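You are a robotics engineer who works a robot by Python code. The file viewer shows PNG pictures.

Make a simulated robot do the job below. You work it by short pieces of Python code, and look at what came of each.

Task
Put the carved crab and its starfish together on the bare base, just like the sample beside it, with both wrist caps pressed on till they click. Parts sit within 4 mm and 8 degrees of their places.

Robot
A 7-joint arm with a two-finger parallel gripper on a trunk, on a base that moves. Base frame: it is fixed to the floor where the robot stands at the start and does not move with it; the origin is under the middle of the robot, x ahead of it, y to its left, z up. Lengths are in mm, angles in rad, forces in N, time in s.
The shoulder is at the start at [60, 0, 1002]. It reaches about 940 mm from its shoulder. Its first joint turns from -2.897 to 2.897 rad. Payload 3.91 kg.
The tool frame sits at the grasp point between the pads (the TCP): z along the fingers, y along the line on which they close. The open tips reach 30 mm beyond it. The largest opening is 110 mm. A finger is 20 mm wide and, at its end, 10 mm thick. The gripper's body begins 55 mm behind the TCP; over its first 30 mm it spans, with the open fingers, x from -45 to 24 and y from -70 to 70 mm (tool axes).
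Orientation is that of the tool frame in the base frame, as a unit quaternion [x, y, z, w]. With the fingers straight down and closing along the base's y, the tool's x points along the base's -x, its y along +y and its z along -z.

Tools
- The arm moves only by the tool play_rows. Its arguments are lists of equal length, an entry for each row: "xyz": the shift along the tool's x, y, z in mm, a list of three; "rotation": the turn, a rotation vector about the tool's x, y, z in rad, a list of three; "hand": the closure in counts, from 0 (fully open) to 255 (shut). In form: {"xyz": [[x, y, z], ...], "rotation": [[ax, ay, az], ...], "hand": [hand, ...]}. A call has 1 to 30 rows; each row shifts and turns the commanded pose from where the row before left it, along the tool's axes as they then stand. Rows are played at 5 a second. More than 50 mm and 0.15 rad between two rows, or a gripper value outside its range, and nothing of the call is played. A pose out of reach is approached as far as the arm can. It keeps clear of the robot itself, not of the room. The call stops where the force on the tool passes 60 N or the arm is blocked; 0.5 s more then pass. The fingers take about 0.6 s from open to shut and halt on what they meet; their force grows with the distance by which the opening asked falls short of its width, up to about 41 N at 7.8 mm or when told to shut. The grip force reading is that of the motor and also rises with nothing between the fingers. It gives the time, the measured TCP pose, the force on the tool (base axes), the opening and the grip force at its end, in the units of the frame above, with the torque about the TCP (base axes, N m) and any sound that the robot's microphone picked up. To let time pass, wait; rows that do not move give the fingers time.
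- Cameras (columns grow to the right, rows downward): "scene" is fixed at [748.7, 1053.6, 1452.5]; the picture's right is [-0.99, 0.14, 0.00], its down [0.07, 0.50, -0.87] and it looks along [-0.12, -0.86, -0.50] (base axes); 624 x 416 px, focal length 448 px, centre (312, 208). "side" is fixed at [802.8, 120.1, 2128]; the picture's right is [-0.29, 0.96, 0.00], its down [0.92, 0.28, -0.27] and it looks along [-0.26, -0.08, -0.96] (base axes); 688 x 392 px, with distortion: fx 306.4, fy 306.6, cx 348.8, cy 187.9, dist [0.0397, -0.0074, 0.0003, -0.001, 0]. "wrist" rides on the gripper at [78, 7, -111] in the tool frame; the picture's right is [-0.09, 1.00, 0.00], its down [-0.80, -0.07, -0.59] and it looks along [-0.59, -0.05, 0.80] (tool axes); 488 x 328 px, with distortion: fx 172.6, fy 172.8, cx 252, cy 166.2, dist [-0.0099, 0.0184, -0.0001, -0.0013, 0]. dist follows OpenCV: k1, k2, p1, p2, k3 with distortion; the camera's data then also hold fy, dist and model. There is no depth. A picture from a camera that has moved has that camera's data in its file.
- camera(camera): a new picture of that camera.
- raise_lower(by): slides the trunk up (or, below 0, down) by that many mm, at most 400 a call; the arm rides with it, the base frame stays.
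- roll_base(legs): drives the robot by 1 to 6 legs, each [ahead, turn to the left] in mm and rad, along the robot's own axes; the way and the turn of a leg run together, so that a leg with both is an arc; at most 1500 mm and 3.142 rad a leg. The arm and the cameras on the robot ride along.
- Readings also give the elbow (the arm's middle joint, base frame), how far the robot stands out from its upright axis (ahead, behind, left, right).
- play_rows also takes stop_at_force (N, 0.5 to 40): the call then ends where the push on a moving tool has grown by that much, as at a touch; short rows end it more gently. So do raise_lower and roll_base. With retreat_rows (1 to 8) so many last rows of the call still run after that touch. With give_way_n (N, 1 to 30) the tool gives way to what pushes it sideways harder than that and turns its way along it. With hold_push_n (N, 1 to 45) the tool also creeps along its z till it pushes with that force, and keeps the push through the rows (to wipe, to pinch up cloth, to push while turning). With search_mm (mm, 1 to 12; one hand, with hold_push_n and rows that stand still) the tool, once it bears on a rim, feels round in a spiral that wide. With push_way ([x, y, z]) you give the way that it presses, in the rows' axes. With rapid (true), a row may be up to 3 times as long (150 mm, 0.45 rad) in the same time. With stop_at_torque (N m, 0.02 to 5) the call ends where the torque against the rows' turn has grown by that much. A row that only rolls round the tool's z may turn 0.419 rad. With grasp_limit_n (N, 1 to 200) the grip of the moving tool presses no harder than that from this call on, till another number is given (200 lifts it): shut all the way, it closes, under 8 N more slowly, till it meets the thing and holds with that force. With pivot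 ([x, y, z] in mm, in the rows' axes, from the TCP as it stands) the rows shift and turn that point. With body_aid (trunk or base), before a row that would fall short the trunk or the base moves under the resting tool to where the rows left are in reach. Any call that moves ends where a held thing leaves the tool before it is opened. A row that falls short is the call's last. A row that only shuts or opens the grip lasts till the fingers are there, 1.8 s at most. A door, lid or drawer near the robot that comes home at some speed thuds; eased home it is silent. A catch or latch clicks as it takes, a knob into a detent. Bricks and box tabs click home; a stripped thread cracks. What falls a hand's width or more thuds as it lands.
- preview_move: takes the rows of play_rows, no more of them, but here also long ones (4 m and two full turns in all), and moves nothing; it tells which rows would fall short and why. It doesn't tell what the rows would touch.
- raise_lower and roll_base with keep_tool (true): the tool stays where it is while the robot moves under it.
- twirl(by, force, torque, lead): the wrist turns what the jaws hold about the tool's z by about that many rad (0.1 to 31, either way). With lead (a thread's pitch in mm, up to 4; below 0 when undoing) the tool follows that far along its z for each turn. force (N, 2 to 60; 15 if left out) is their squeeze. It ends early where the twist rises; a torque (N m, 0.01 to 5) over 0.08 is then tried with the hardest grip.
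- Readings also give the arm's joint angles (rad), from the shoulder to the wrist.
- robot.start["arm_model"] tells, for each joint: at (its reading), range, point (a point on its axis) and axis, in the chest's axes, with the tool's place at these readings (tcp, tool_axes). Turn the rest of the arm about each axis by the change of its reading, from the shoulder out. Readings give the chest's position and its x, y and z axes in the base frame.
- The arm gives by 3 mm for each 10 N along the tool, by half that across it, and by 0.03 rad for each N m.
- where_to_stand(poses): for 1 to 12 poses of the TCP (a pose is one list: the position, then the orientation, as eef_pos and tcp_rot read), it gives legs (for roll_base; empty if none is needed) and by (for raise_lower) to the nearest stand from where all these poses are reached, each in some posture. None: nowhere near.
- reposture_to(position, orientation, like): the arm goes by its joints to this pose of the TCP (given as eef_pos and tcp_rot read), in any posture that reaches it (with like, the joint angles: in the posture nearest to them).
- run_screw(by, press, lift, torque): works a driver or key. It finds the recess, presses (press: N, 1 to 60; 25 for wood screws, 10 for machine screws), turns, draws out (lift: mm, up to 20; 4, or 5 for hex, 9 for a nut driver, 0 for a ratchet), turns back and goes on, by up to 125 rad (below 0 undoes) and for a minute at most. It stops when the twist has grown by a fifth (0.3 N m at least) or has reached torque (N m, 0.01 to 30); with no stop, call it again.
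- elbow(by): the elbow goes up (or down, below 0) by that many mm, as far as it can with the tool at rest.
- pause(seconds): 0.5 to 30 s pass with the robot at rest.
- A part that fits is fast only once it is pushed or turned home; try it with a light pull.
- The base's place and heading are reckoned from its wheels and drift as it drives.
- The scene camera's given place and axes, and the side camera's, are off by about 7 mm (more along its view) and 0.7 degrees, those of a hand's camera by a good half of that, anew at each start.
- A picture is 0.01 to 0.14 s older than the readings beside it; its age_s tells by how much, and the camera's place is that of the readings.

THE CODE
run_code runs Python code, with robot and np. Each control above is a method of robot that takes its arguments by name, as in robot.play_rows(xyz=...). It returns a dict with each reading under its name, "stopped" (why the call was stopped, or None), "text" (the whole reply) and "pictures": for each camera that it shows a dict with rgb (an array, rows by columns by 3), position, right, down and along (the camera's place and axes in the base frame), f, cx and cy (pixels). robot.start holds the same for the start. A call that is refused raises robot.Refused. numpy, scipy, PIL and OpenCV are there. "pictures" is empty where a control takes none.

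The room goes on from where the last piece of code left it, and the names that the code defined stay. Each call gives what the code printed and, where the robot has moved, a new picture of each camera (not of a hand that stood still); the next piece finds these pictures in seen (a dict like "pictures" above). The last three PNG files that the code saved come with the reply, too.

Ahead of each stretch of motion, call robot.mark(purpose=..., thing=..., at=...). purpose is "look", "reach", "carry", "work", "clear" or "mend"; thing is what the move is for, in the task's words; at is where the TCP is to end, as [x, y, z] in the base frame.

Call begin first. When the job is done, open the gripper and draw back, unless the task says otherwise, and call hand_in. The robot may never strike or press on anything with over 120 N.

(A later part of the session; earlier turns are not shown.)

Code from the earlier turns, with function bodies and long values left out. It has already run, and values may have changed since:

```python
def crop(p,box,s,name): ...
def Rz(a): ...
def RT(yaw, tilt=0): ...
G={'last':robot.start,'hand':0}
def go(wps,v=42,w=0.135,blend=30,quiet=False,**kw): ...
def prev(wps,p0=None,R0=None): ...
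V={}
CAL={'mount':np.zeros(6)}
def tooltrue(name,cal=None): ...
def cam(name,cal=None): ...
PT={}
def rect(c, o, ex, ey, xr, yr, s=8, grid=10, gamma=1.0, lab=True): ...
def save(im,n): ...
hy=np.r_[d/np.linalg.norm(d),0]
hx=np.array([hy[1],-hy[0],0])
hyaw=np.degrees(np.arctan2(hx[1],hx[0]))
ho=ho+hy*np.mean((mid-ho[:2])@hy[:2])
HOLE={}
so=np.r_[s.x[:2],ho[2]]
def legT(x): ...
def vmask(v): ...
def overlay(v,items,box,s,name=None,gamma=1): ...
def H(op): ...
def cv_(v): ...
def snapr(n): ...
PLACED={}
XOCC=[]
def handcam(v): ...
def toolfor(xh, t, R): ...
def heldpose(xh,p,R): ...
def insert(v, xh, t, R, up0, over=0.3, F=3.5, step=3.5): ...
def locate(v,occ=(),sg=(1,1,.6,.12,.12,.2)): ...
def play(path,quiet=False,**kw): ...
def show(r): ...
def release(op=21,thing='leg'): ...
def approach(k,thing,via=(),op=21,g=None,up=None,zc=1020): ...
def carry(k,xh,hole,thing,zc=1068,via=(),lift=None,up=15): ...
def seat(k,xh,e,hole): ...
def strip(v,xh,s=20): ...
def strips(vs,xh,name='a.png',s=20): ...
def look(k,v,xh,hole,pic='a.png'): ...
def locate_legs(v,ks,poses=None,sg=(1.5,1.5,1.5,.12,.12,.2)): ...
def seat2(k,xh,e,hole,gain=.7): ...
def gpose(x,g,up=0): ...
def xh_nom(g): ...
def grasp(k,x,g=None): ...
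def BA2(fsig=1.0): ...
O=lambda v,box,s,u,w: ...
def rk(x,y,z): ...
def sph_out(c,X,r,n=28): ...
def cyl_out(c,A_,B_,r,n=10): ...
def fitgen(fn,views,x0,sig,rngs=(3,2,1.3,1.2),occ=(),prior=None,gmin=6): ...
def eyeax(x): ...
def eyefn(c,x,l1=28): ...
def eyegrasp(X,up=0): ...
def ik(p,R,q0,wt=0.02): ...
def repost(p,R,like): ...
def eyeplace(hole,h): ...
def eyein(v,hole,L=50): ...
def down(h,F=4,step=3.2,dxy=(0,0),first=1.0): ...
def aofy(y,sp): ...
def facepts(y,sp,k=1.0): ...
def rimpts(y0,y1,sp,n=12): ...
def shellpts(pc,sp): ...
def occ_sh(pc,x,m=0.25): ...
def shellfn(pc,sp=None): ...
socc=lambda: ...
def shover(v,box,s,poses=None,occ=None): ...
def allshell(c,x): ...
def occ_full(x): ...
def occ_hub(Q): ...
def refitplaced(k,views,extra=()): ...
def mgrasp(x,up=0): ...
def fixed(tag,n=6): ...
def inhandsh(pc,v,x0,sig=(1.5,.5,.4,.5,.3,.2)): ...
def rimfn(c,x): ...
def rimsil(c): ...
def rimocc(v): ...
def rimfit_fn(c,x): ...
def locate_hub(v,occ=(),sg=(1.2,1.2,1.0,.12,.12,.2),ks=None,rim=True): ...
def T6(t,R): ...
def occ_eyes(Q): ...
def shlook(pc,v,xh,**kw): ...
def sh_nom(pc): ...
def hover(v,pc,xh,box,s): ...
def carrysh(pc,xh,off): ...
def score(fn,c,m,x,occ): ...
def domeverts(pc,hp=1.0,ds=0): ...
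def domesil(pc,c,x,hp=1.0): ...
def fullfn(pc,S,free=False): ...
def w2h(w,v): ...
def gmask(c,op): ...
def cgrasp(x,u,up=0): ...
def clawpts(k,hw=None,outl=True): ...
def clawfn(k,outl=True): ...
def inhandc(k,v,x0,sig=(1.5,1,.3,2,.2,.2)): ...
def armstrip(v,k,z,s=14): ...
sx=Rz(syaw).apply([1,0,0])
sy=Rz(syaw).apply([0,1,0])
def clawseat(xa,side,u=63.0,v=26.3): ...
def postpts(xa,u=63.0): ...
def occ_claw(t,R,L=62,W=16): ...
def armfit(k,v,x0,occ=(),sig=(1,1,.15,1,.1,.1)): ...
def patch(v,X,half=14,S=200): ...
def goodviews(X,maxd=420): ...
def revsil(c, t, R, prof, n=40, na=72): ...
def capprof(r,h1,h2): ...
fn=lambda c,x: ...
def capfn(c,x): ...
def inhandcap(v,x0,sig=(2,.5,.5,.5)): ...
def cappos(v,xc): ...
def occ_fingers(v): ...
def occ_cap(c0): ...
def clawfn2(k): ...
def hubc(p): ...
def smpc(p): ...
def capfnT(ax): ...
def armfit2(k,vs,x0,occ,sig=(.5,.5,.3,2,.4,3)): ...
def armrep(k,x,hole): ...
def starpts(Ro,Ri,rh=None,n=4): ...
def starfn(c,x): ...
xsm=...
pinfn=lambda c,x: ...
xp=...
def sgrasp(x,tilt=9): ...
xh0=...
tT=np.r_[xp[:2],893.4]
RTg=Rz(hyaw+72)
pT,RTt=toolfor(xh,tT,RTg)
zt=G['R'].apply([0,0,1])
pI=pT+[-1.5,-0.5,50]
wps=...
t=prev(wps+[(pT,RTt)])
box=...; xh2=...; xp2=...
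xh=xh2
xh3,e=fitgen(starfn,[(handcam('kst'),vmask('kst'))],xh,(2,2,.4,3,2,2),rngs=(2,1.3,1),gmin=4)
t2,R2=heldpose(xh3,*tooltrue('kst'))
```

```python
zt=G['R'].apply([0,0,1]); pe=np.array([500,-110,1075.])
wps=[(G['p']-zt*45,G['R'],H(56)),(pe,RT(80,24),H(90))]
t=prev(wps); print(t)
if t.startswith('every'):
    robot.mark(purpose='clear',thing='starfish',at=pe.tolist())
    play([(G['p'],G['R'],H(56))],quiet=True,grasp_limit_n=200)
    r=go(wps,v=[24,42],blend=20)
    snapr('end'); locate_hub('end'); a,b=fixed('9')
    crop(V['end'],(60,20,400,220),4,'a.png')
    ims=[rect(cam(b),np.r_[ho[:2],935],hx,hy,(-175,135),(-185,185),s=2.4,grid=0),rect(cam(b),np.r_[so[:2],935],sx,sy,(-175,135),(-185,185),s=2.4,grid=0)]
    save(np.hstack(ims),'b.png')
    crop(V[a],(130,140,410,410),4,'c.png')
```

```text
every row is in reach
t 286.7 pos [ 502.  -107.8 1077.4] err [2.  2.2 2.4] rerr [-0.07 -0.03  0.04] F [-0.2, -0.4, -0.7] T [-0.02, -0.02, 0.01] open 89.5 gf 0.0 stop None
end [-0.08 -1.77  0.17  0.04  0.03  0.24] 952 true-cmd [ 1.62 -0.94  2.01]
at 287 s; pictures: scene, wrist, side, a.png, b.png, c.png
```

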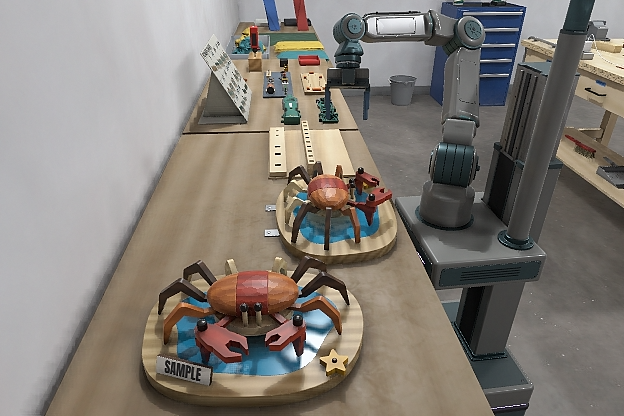

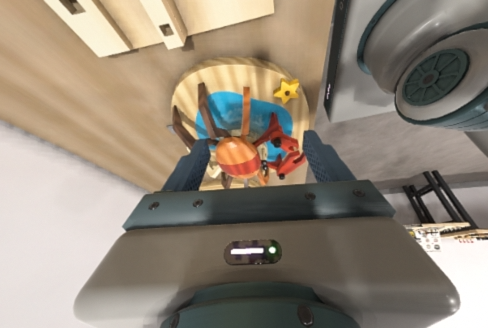

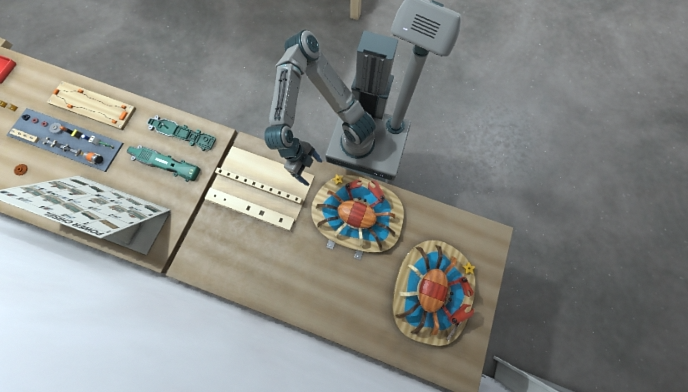

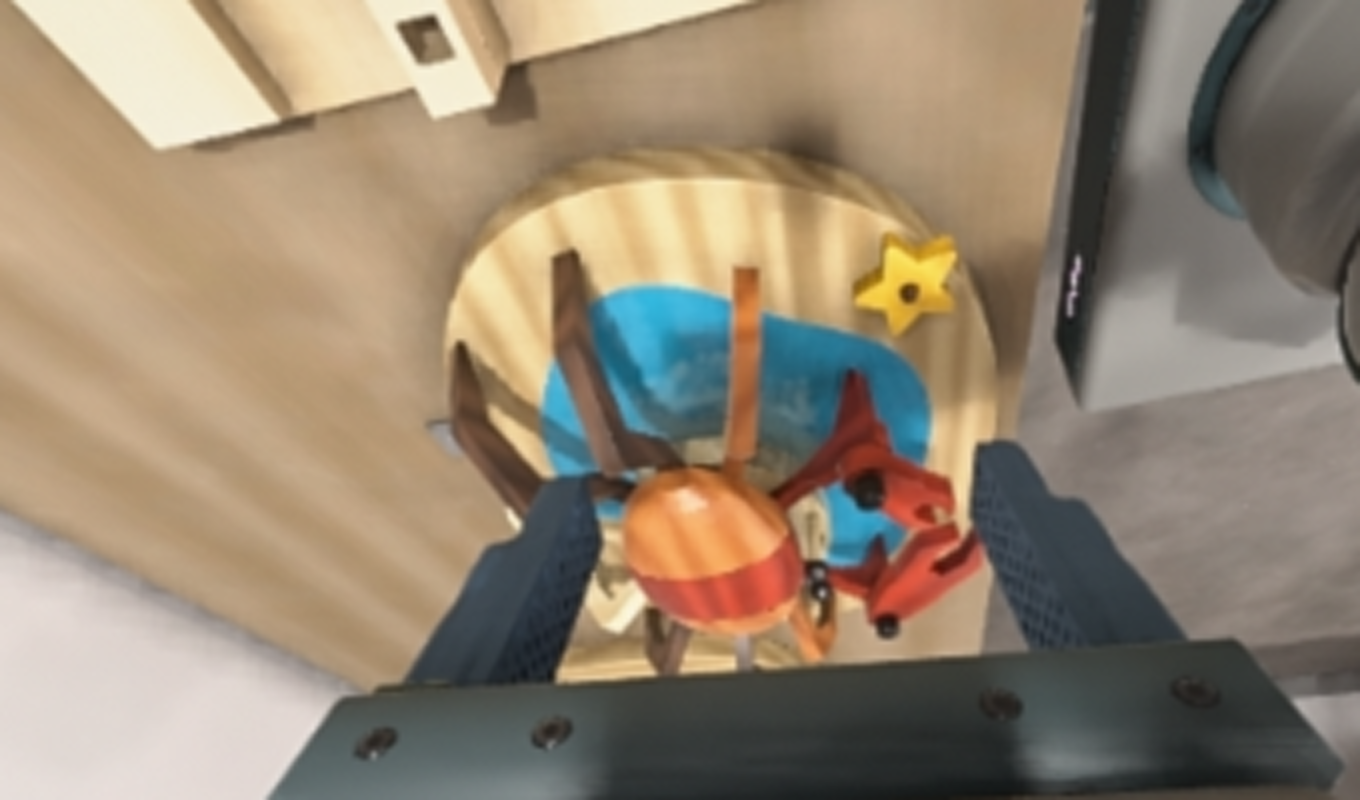

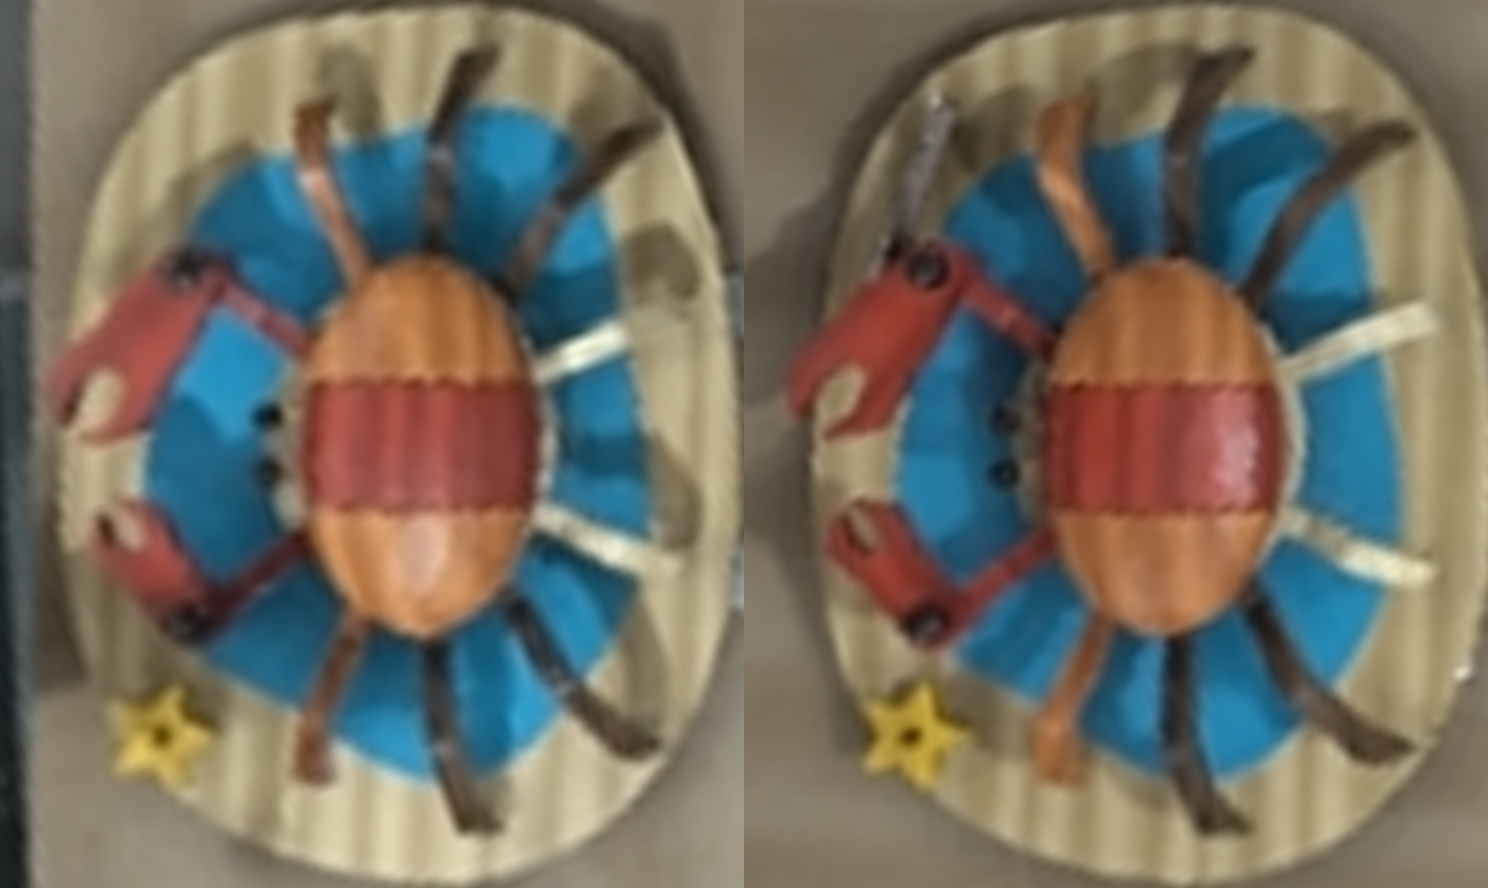

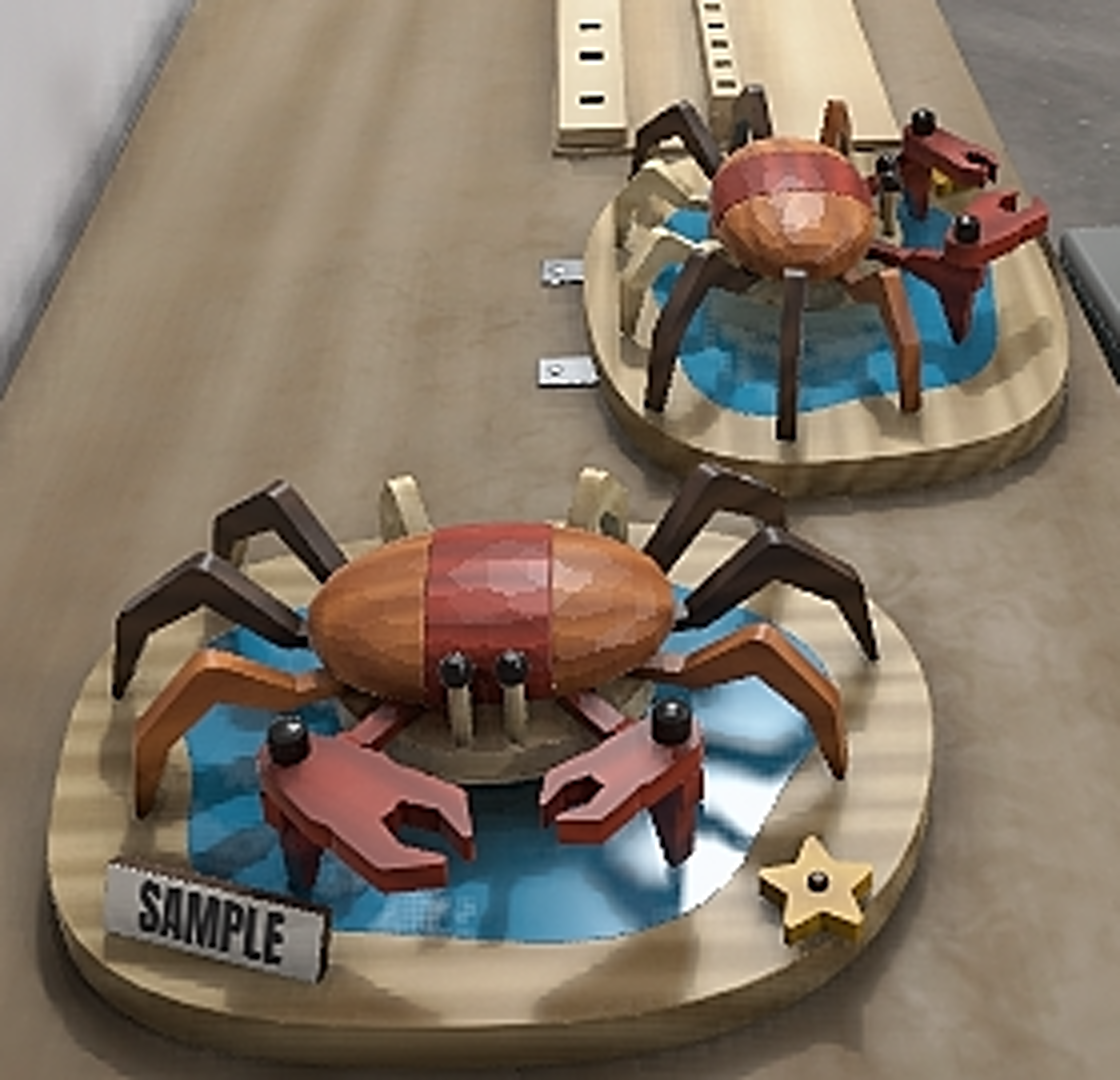

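```python
vs=['end','scene9','side9']
x,e=fitgen(starfn,[cv_('end'),cv_('side9')],np.r_[xp[:2],893.2,hyaw,0,0],(2,2,1,4,1,1),rngs=(2,1.3,1),gmin=4); print('star',hubc(x),x[3]-hyaw,x[4:],'sample',smpc(xsm))
for k,sg,ax,x0,ex_ in (('b',1,-132,[497.3,173,950.5],['mc2']),('s',-1,124,[489,31,951],['oc1'])):
    nom=np.array([-91.4,sg*72.77,30.0])
    xc_,e=fitgen(capfnT(ax),[cv_(v) for v in vs+ex_],np.r_[x0,4],(2,2,1,1),rngs=(2,1.2,1),gmin=3); d=hubc(xc_)-nom; print('cap',k,d,np.linalg.norm(d))
    xk_,e=fitgen(clawfn2(k),[cv_(v) for v in vs+ex_],np.r_[xc_[:3],ax,-4,0],(1.5,1.5,.7,2,4,2),rngs=(2,1.2,1),gmin=3,occ=[occ_cap(xc_[:3])])
    t_,R_=legT(xk_); u=35 if k=='b' else 24
    Rn=Rz(hyaw-sg*128); tn=ho+Rz(hyaw).apply([nom[0],nom[1],29.3])
    dc=t_+R_.apply([u,0,-6])-tn-Rn.apply([u,0,-6])
    print('claw',k,xk_,'hole',np.linalg.norm(t_-tn),'centre',dc,np.linalg.norm(dc),'ang',np.degrees((R_*Rn.inv()).magnitude()))
for k in PLACED:
    if k[0]=='A': continue
    x,sc=refitplaced(k,['end','scene9','side9','oc1','ist','ic2'],extra=XOCC)
    hk=min(HOLE,key=lambda h:np.linalg.norm(HOLE[h][0]-x[:3])); print(k,hk,x[:3]-HOLE[hk][0],'dyaw %.1f'%((x[3]-HOLE[hk][1]+180)%360-180),x[4:],round(sc,2))
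```

```text
star [-119.71 -127.81  -27.37] 0.5760792902694334 [0.24 0.02] sample [-120.74 -127.38  -26.92]
cap b [-1.37 -2.17 -0.33] 2.5900368696035234
claw b [ 497.04  172.61  949.85 -131.     -5.04    1.78] hole 3.3567064024751265 centre [-1.08 -2.61 -3.16] 4.238997293592115 ang 5.366484119485947
cap s [-0.36  0.27 -0.63] 0.7737334058875613
claw s [488.96  32.48 949.68 124.91  -4.12  -2.81] hole 2.5722286274328865 centre [-0.59  2.03 -1.98] 2.894454554019412 ang 5.016451267951091
D1 L2 [ 0.03  0.91 -0.76] dyaw 0.1 [ 0.48 -0.51] 0.7
D2 L3 [-0.63  0.28 -0.08] dyaw 0.7 [-0.1  -0.41] 0.73
D3 R3 [-0.87 -0.9  -0.1 ] dyaw -0.1 [0.18 0.04] 0.7
D4 R2 [-0.04 -0.78 -0.19] dyaw -0.2 [-0.08  0.13] 0.67
O1 R1 [-0.3  -0.69  0.27] dyaw 0.1 [ 0.17 -0.14] 0.72
P1 L4 [-0.06 -0.24 -0.29] dyaw 1.7 [ 0.89 -0.79] 0.71
O2 L1 [-0.06  1.02 -0.11] dyaw 0.2 [ 0.3  -0.06] 0.75
P2 R4 [-0.15  0.1  -0.01] dyaw -1.1 [0.77 0.25] 0.64
at 287 s; pictures: none, as the robot has not moved
```

```python
RM=RT(138); gp=np.array([497.7,174.4,982.6])
wps=[(np.array([498,130,1050.]),RT(130,3),H(30)),(gp+[0,0,28],RM,H(26)),(gp,RM,H(26))]
t=prev(wps); print(t)
if t.startswith('every'):
    robot.mark(purpose='mend',thing='big claw',at=gp.tolist())
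    r=go(wps,v=[44,32,11],blend=[35,8])
    snapr('m1'); locate_hub('m1')
    x,e=fitgen(capfnT(-132),[cv_('m1')],np.r_[497.5,173.2,950,3],(2,2,.3,.5),rngs=(3,2,1.2,1),gmin=3); print(x,e,hubc(x))
    print('tool',tooltrue('m1')[0],G['p'])
    box=(205,90,305,185)
    save(np.hstack([overlay('m1',[],box,7,gamma=.8),overlay('m1',[capfnT(-132)(cam('m1'),x)[0]],box,7,gamma=.8)]),'a.png')
```

```text
every row is in reach
t 289.6 pos [498.2 175.2 984. ] err [0.5 0.8 1.4] rerr [-0.07  0.15 -0.05] F [0.5, -0.2, 0.3] T [-0.07, 0.01, -0.02] open 25.6 gf 0.0 stop None
m1 [ 0.24 -0.7   0.23  0.03 -0.03 -0.16] 363 true-cmd [ 1.13 -0.02  1.44]
[497.23 173.13 950.07   3.04] 0.20810464879789706 [-92.98  70.43  29.4 ]
tool [498.83 174.38 984.04] [497.7 174.4 982.6]
at 290 s; pictures: scene, wrist, side, a.png
```

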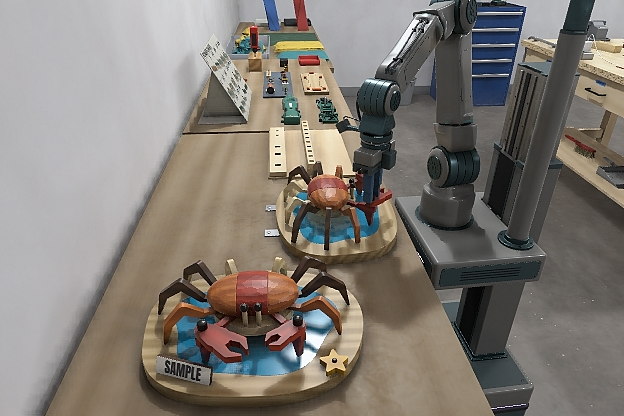

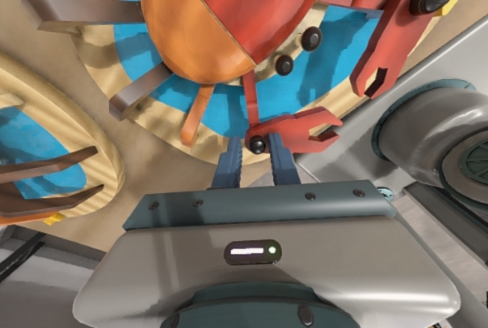

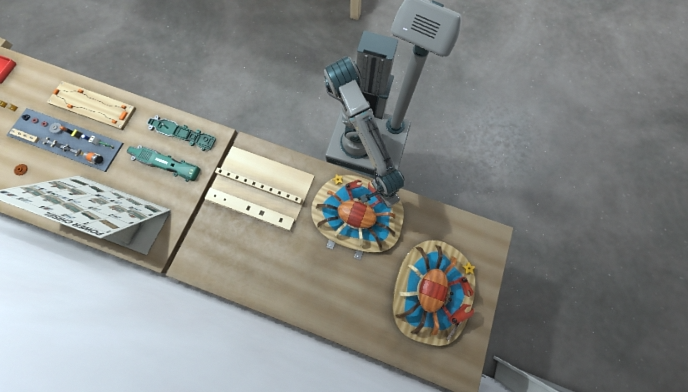

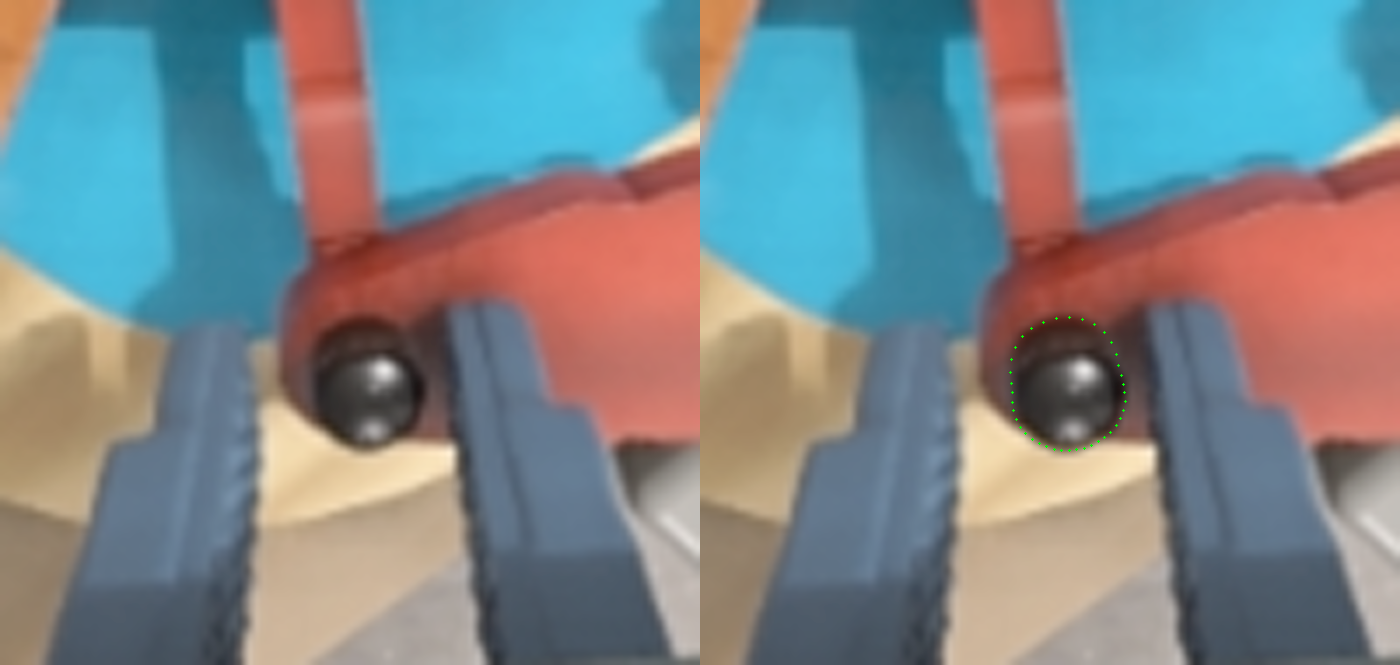

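```python
p0=G['p']-[0,0,0.8]; R0=G['R']
r=play([(p0,R0,H(24)),(p0,R0,255)])
snapr('m2'); CAL['m2']=CAL['m1'].copy(); locate_hub('m2')
xc4,e=inhandcap('m2',[0,0,-33.2,0],(2,.5,.3,.5)); c2=cappos('m2',xc4); print(xc4,c2,hubc(c2))
nomR=ho+Rz(hyaw).apply([-91.4,72.77,0]); inw=Rz(228.44).apply([1,0,0]); off=(c2-nomR)@inw; print('inward',off)
ang=np.clip(np.degrees((off+0.9)/62.3),0,2.5); dR=Rz(-ang); h=PT['R0']; dp=dR.apply(c2-h)-(c2-h); print(ang,dp)
r=play([(p0+dp*.15+[0,0,2.6],R0,255),(p0+dp+[0,0,2.8],dR*R0,255),(p0+dp+[0,0,1.3],dR*R0,255),(p0+dp+[0,0,-0.1],dR*R0,255)])
snapr('m3'); CAL['m3']=CAL['m2'].copy(); locate_hub('m3'); c3=cappos('m3',xc4); print(c3,hubc(c3),'inward',(c3-nomR)@inw)
save(np.hstack([overlay('m2',[],box,7,gamma=.8),overlay('m3',[],box,7,gamma=.8)]),'a.png')
```

```text
t 290.6 pos [498.9 174.9 982.8] err [1.2 0.5 1. ] rerr [-0.07  0.15 -0.05] F [1.2, 0.9, 0.3] T [0.05, 0.0, -0.02] open 14.6 gf 40.3 stop None
m2 [ 0.05 -0.54  0.12  0.09 -0.02 -0.11] 362 true-cmd [1.47 0.05 1.15]
[  0.4    0.21 -33.14   0.07] [498.64 174.61 949.81] [-91.66  71.99  29.15]
inward 0.7720275036082702
1.5377226193667561 [1.1  1.24 0.  ]
t 291.6 pos [499.1 176.1 985. ] err [0.3  0.46 3.3 ] rerr [0.08 0.21 0.11] F [-0.7, 0.6, -0.1] T [0.0, -0.02, -0.01] open 14.6 gf 40.9 stop None
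m3 [ 0.33 -1.31 -0.48  0.21 -0.04 -0.09] 370 true-cmd [ 1.44 -0.49  1.81]
[499.68 175.45 950.38] [-90.68  72.9   29.72] inward -0.5462917009123884
at 292 s; pictures: scene, wrist, side, a.png
```

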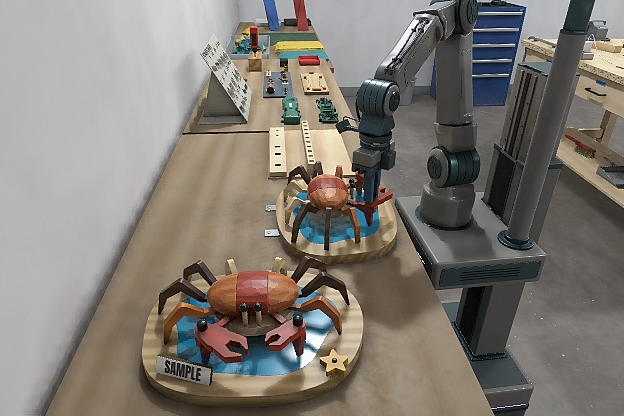

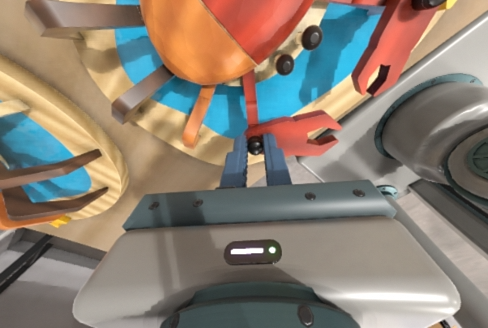

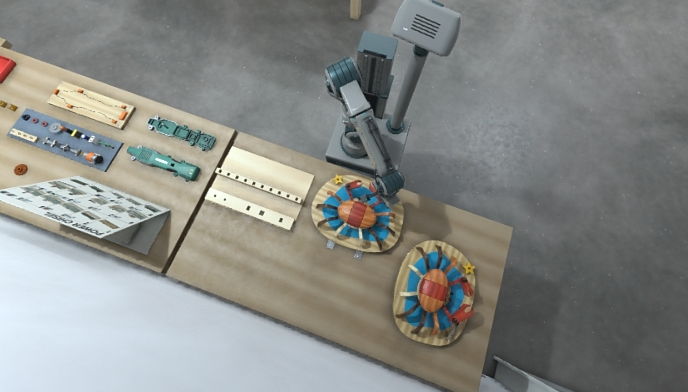

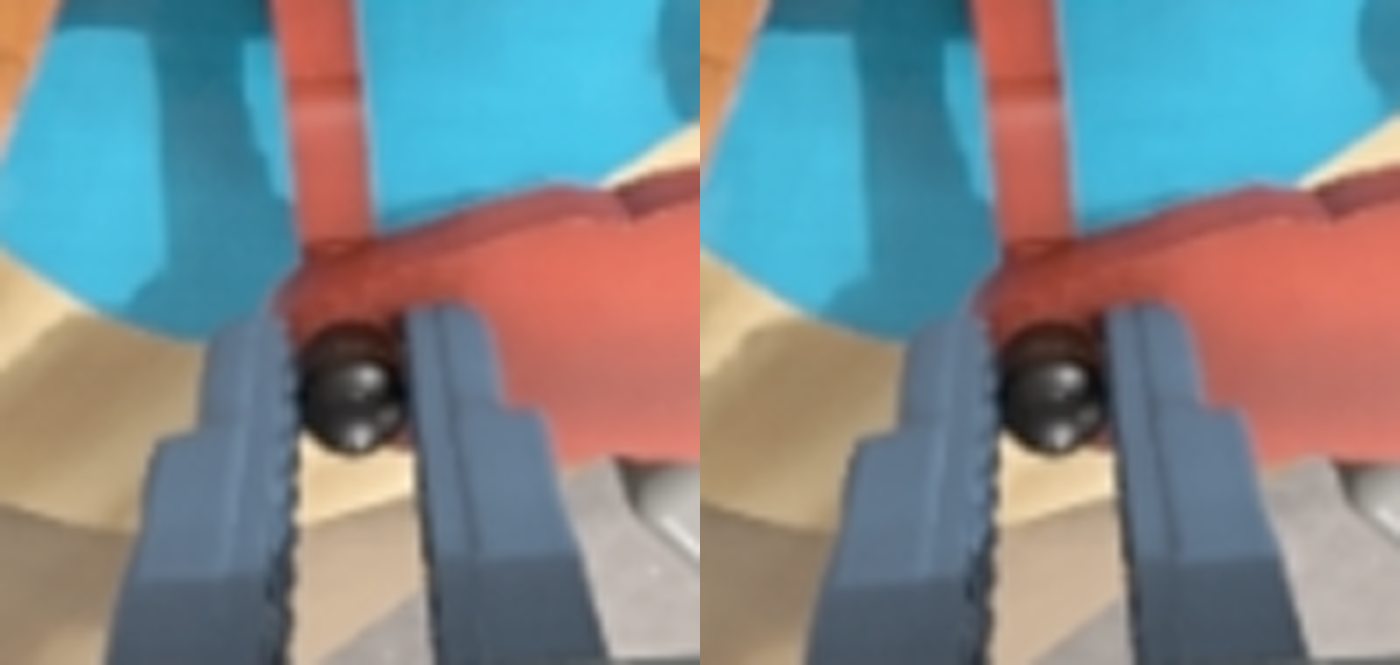

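```python
pe=np.array([470,140,1100.])
robot.mark(purpose='clear',thing='big claw',at=pe.tolist())
p1=G['p']-inw*0.3-[0,0,1.0]
r=play([(p1,G['R'],255),(p1,G['R'],H(28))])
snapr('m4'); CAL['m4']=CAL['m3'].copy(); locate_hub('m4')
x,e=fitgen(capfnT(-132),[cv_('m4')],np.r_[498.5,174.5,950,3],(2,2,.3,.5),rngs=(3,2,1.2,1),gmin=3); print(x,e,hubc(x),'inward',(x[:3]-nomR)@inw)
a,b=fixed('10')
def clawrep(k,vs,xc_,occ=()):
    sg=1 if k=='b' else -1; ax=-132 if k=='b' else 124
    xk_,e=fitgen(clawfn2(k),[cv_(v) for v in vs],np.r_[xc_[:3],ax,-4,0],(1.5,1.5,.7,2,4,2),rngs=(2.5,1.5,1.2,1),gmin=3,occ=[occ_cap(xc_[:3])]+list(occ))
    t_,R_=legT(xk_); u=35 if k=='b' else 24
    Rn=Rz(hyaw-sg*128); tn=ho+Rz(hyaw).apply([-91.4,sg*72.77,29.3])
    dc=t_+R_.apply([u,0,-6])-tn-Rn.apply([u,0,-6])
    print('claw',k,xk_,'hole %.2f'%np.linalg.norm(t_-tn),'centre',dc,'%.2f'%np.linalg.norm(dc),'ang %.1f'%np.degrees((R_*Rn.inv()).magnitude())); return xk_
clawrep('b',['m1','scene9','side9'],np.array([497.3,173.1,950]))
xk_=clawrep('b',['m4',a,b],x)
save(np.hstack([overlay('m1',[],(225,95,350,175),6,gamma=.8),overlay('m4',[clawfn2('b')(None,xk_)[0]],(225,95,350,175),6,gamma=.8)]),'a.png')
```

```text
t 292.3 pos [499.9 176.1 982.3] err [0.9  0.23 1.6 ] rerr [0.08 0.21 0.11] F [-0.1, -0.3, -0.3] T [-0.03, -0.01, 0.0] open 27.1 gf 0.1 stop None
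m4 [ 0.03 -0.51 -0.23  0.11 -0.08 -0.1 ] 362 true-cmd [ 1.29 -0.36  0.97]
[499.22 175.11 950.11   3.03] 0.1959089783212515 [-91.11  72.53  29.44] inward 0.013611959317931605
claw b [ 496.84  172.7   949.36 -131.29   -5.24   -1.16] hole 3.45 centre [-1.62 -2.18 -3.77] 4.65 ang 5.4
claw b [ 499.23  175.26  949.02 -134.04   -3.47   -1.13] hole 0.99 centre [-0.62  1.31 -3.06] 3.38 ang 4.4
at 292 s; pictures: scene, wrist, side, a.png
```

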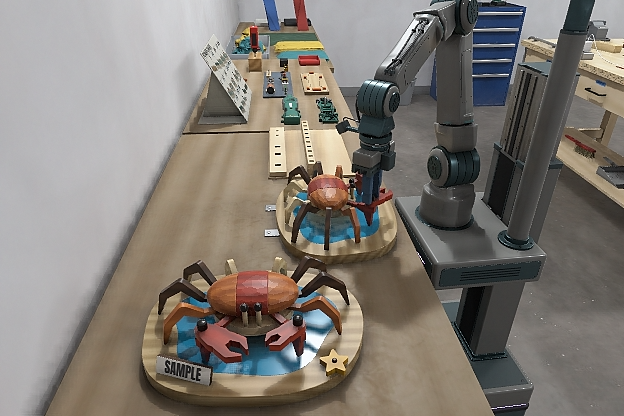

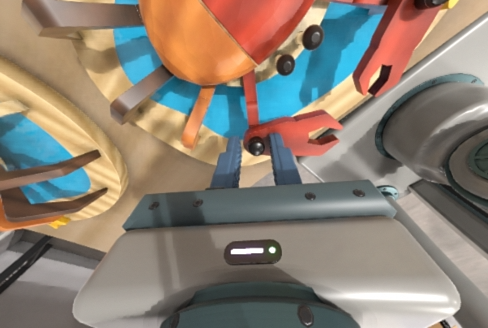

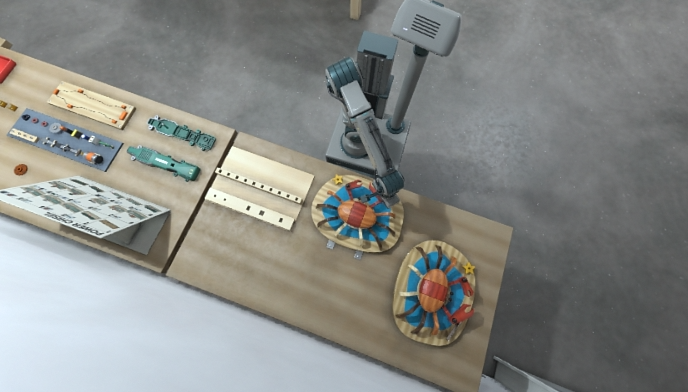

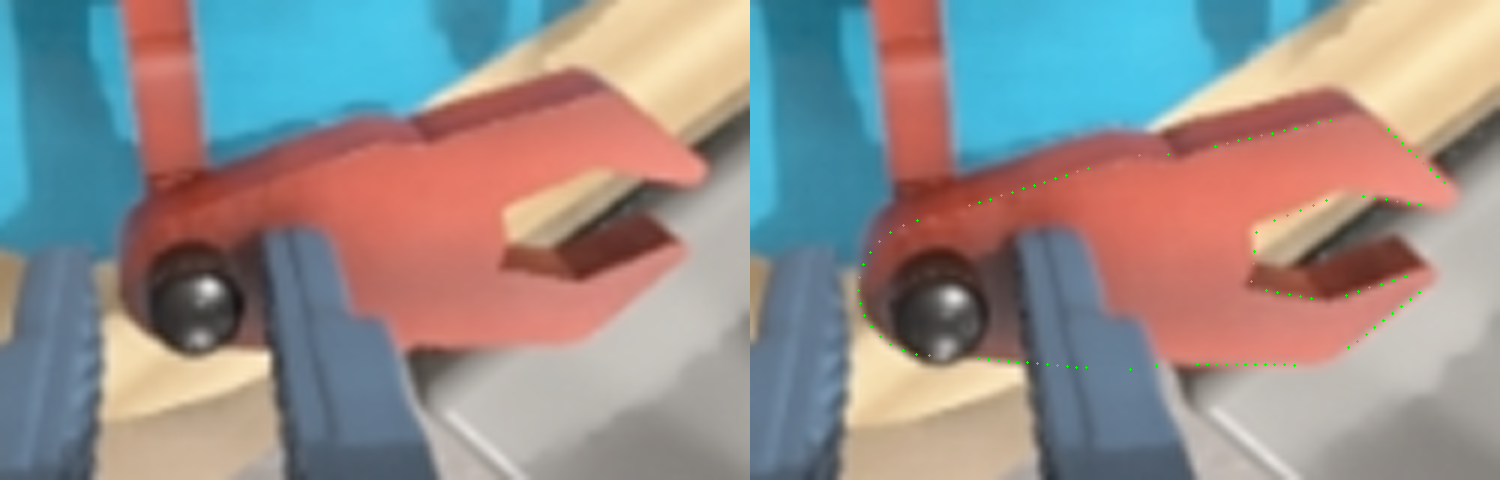

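```python
pe=np.array([490,235,1105.])
robot.mark(purpose='clear',thing='big claw',at=pe.tolist())
wps=[(G['p']+[0,0,40],G['R'],H(28)),(pe,G['R'],0)]
t=prev(wps); print(t)
if t.startswith('every'):
    r=go(wps,v=[24,42],blend=15)
    snapr('end2'); locate_hub('end2'); a,b=fixed('11')
    vs=['end2',a,b]
    for k,sg,ax,x0,ex_ in (('b',1,-132,[499,175,950.3],['m4']),('s',-1,124,[489,31,951],['m4'])):
        xc_,e=fitgen(capfnT(ax),[cv_(v) for v in vs+ex_],np.r_[x0,3],(2,2,1,1),rngs=(2,1.2,1),gmin=3); d=hubc(xc_)-[-91.4,sg*72.77,30.0]; print('cap',k,d)
        clawrep(k,vs+ex_,xc_)
    crop(V['end2'],(130,0,430,190),4,'a.png')
    ims=[rect(cam(b),np.r_[ho[:2],935],hx,hy,(-175,135),(-185,185),s=2.4,grid=0),rect(cam(b),np.r_[so[:2],935],sx,sy,(-175,135),(-185,185),s=2.4,grid=0)]
    save(np.hstack(ims),'b.png')
    crop(V[a],(130,140,410,410),4,'c.png')
```

```text
every row is in reach
t 293.9 pos [ 488.   235.7 1105.9] err [-2.   0.7  0.9] rerr [ 0.11 -0.04  0.21] F [-0.1, 0.1, -0.5] T [0.02, 0.0, -0.02] open 110.1 gf 0.1 stop None
end2 [ 0.01 -1.02  0.24 -0.02  0.02  0.14] 321 true-cmd [-0.39 -0.81  1.04]
cap b [ 0.31 -0.47 -0.5 ]
claw b [ 499.62  174.73  949.6  -134.31   -3.69   -0.98] hole 0.99 centre [-0.31  0.91 -2.6 ] 2.77 ang 4.7
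cap s [-1.07  0.94 -1.21]
claw s [489.54  31.81 949.37 124.33  -2.1   -0.11] hole 1.84 centre [-0.18  1.54 -1.47] 2.13 ang 2.1
at 294 s; pictures: scene, wrist, side, a.png, b.png, c.png
```

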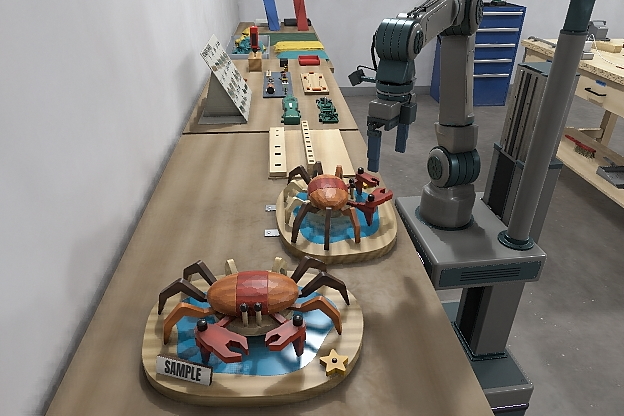

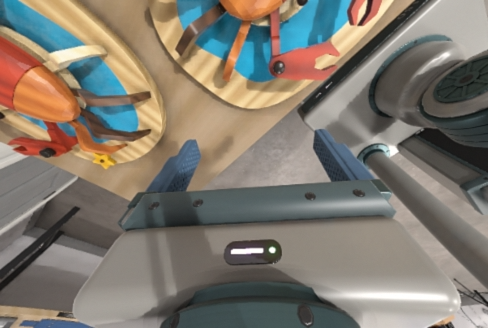

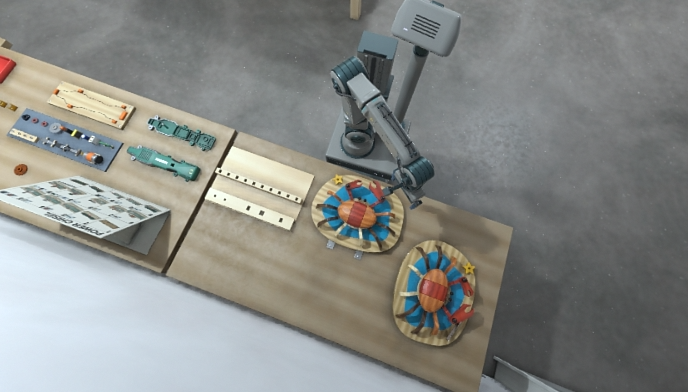

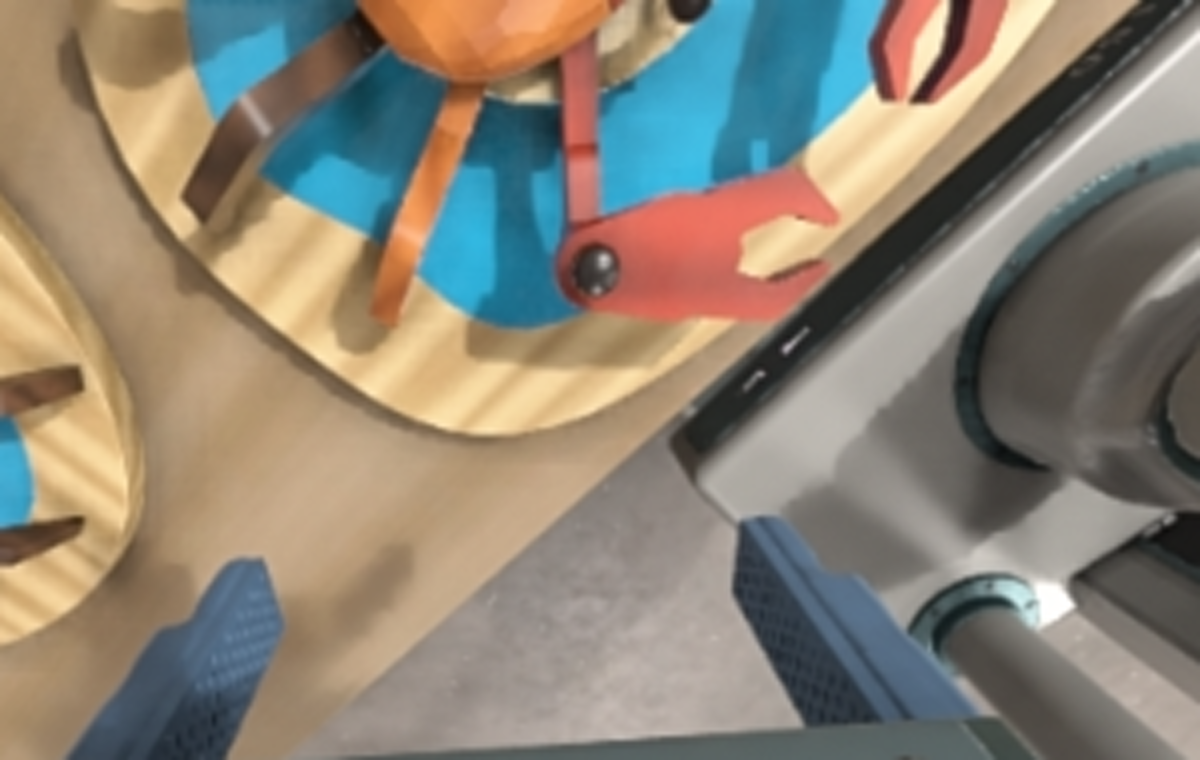

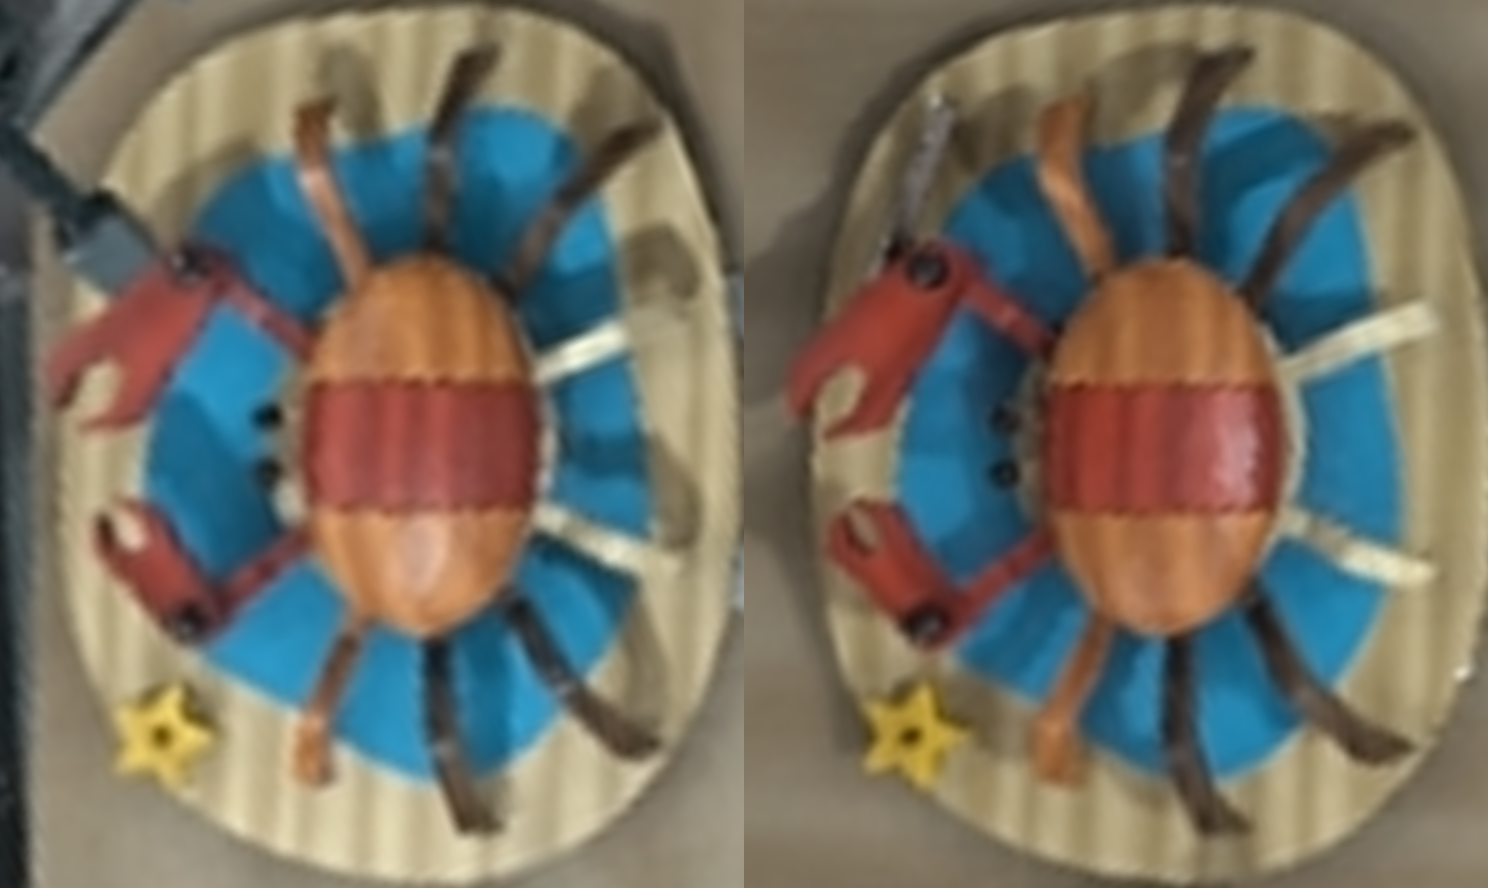

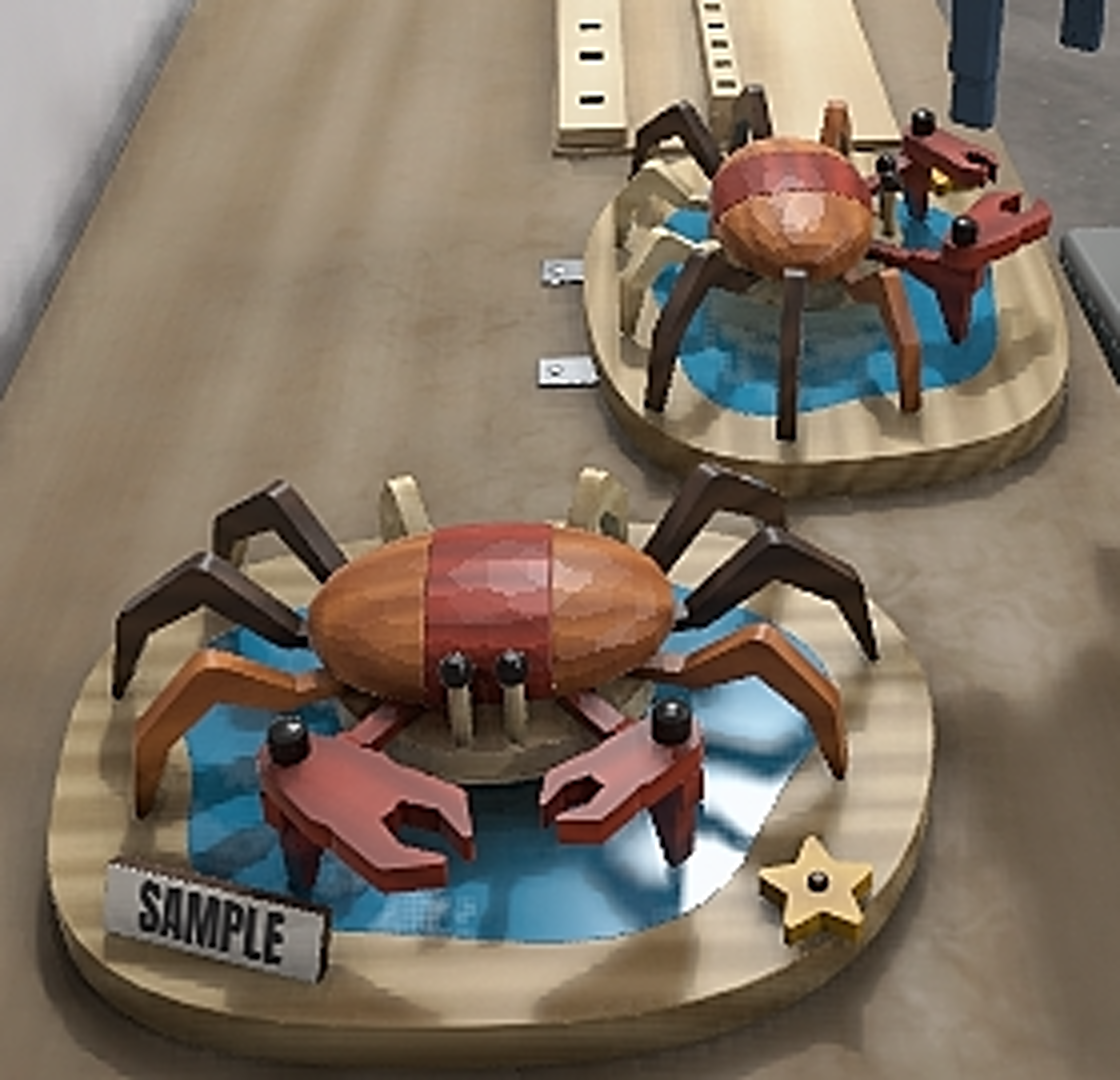

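Request:
hand_in()

```text
Handed in.
```

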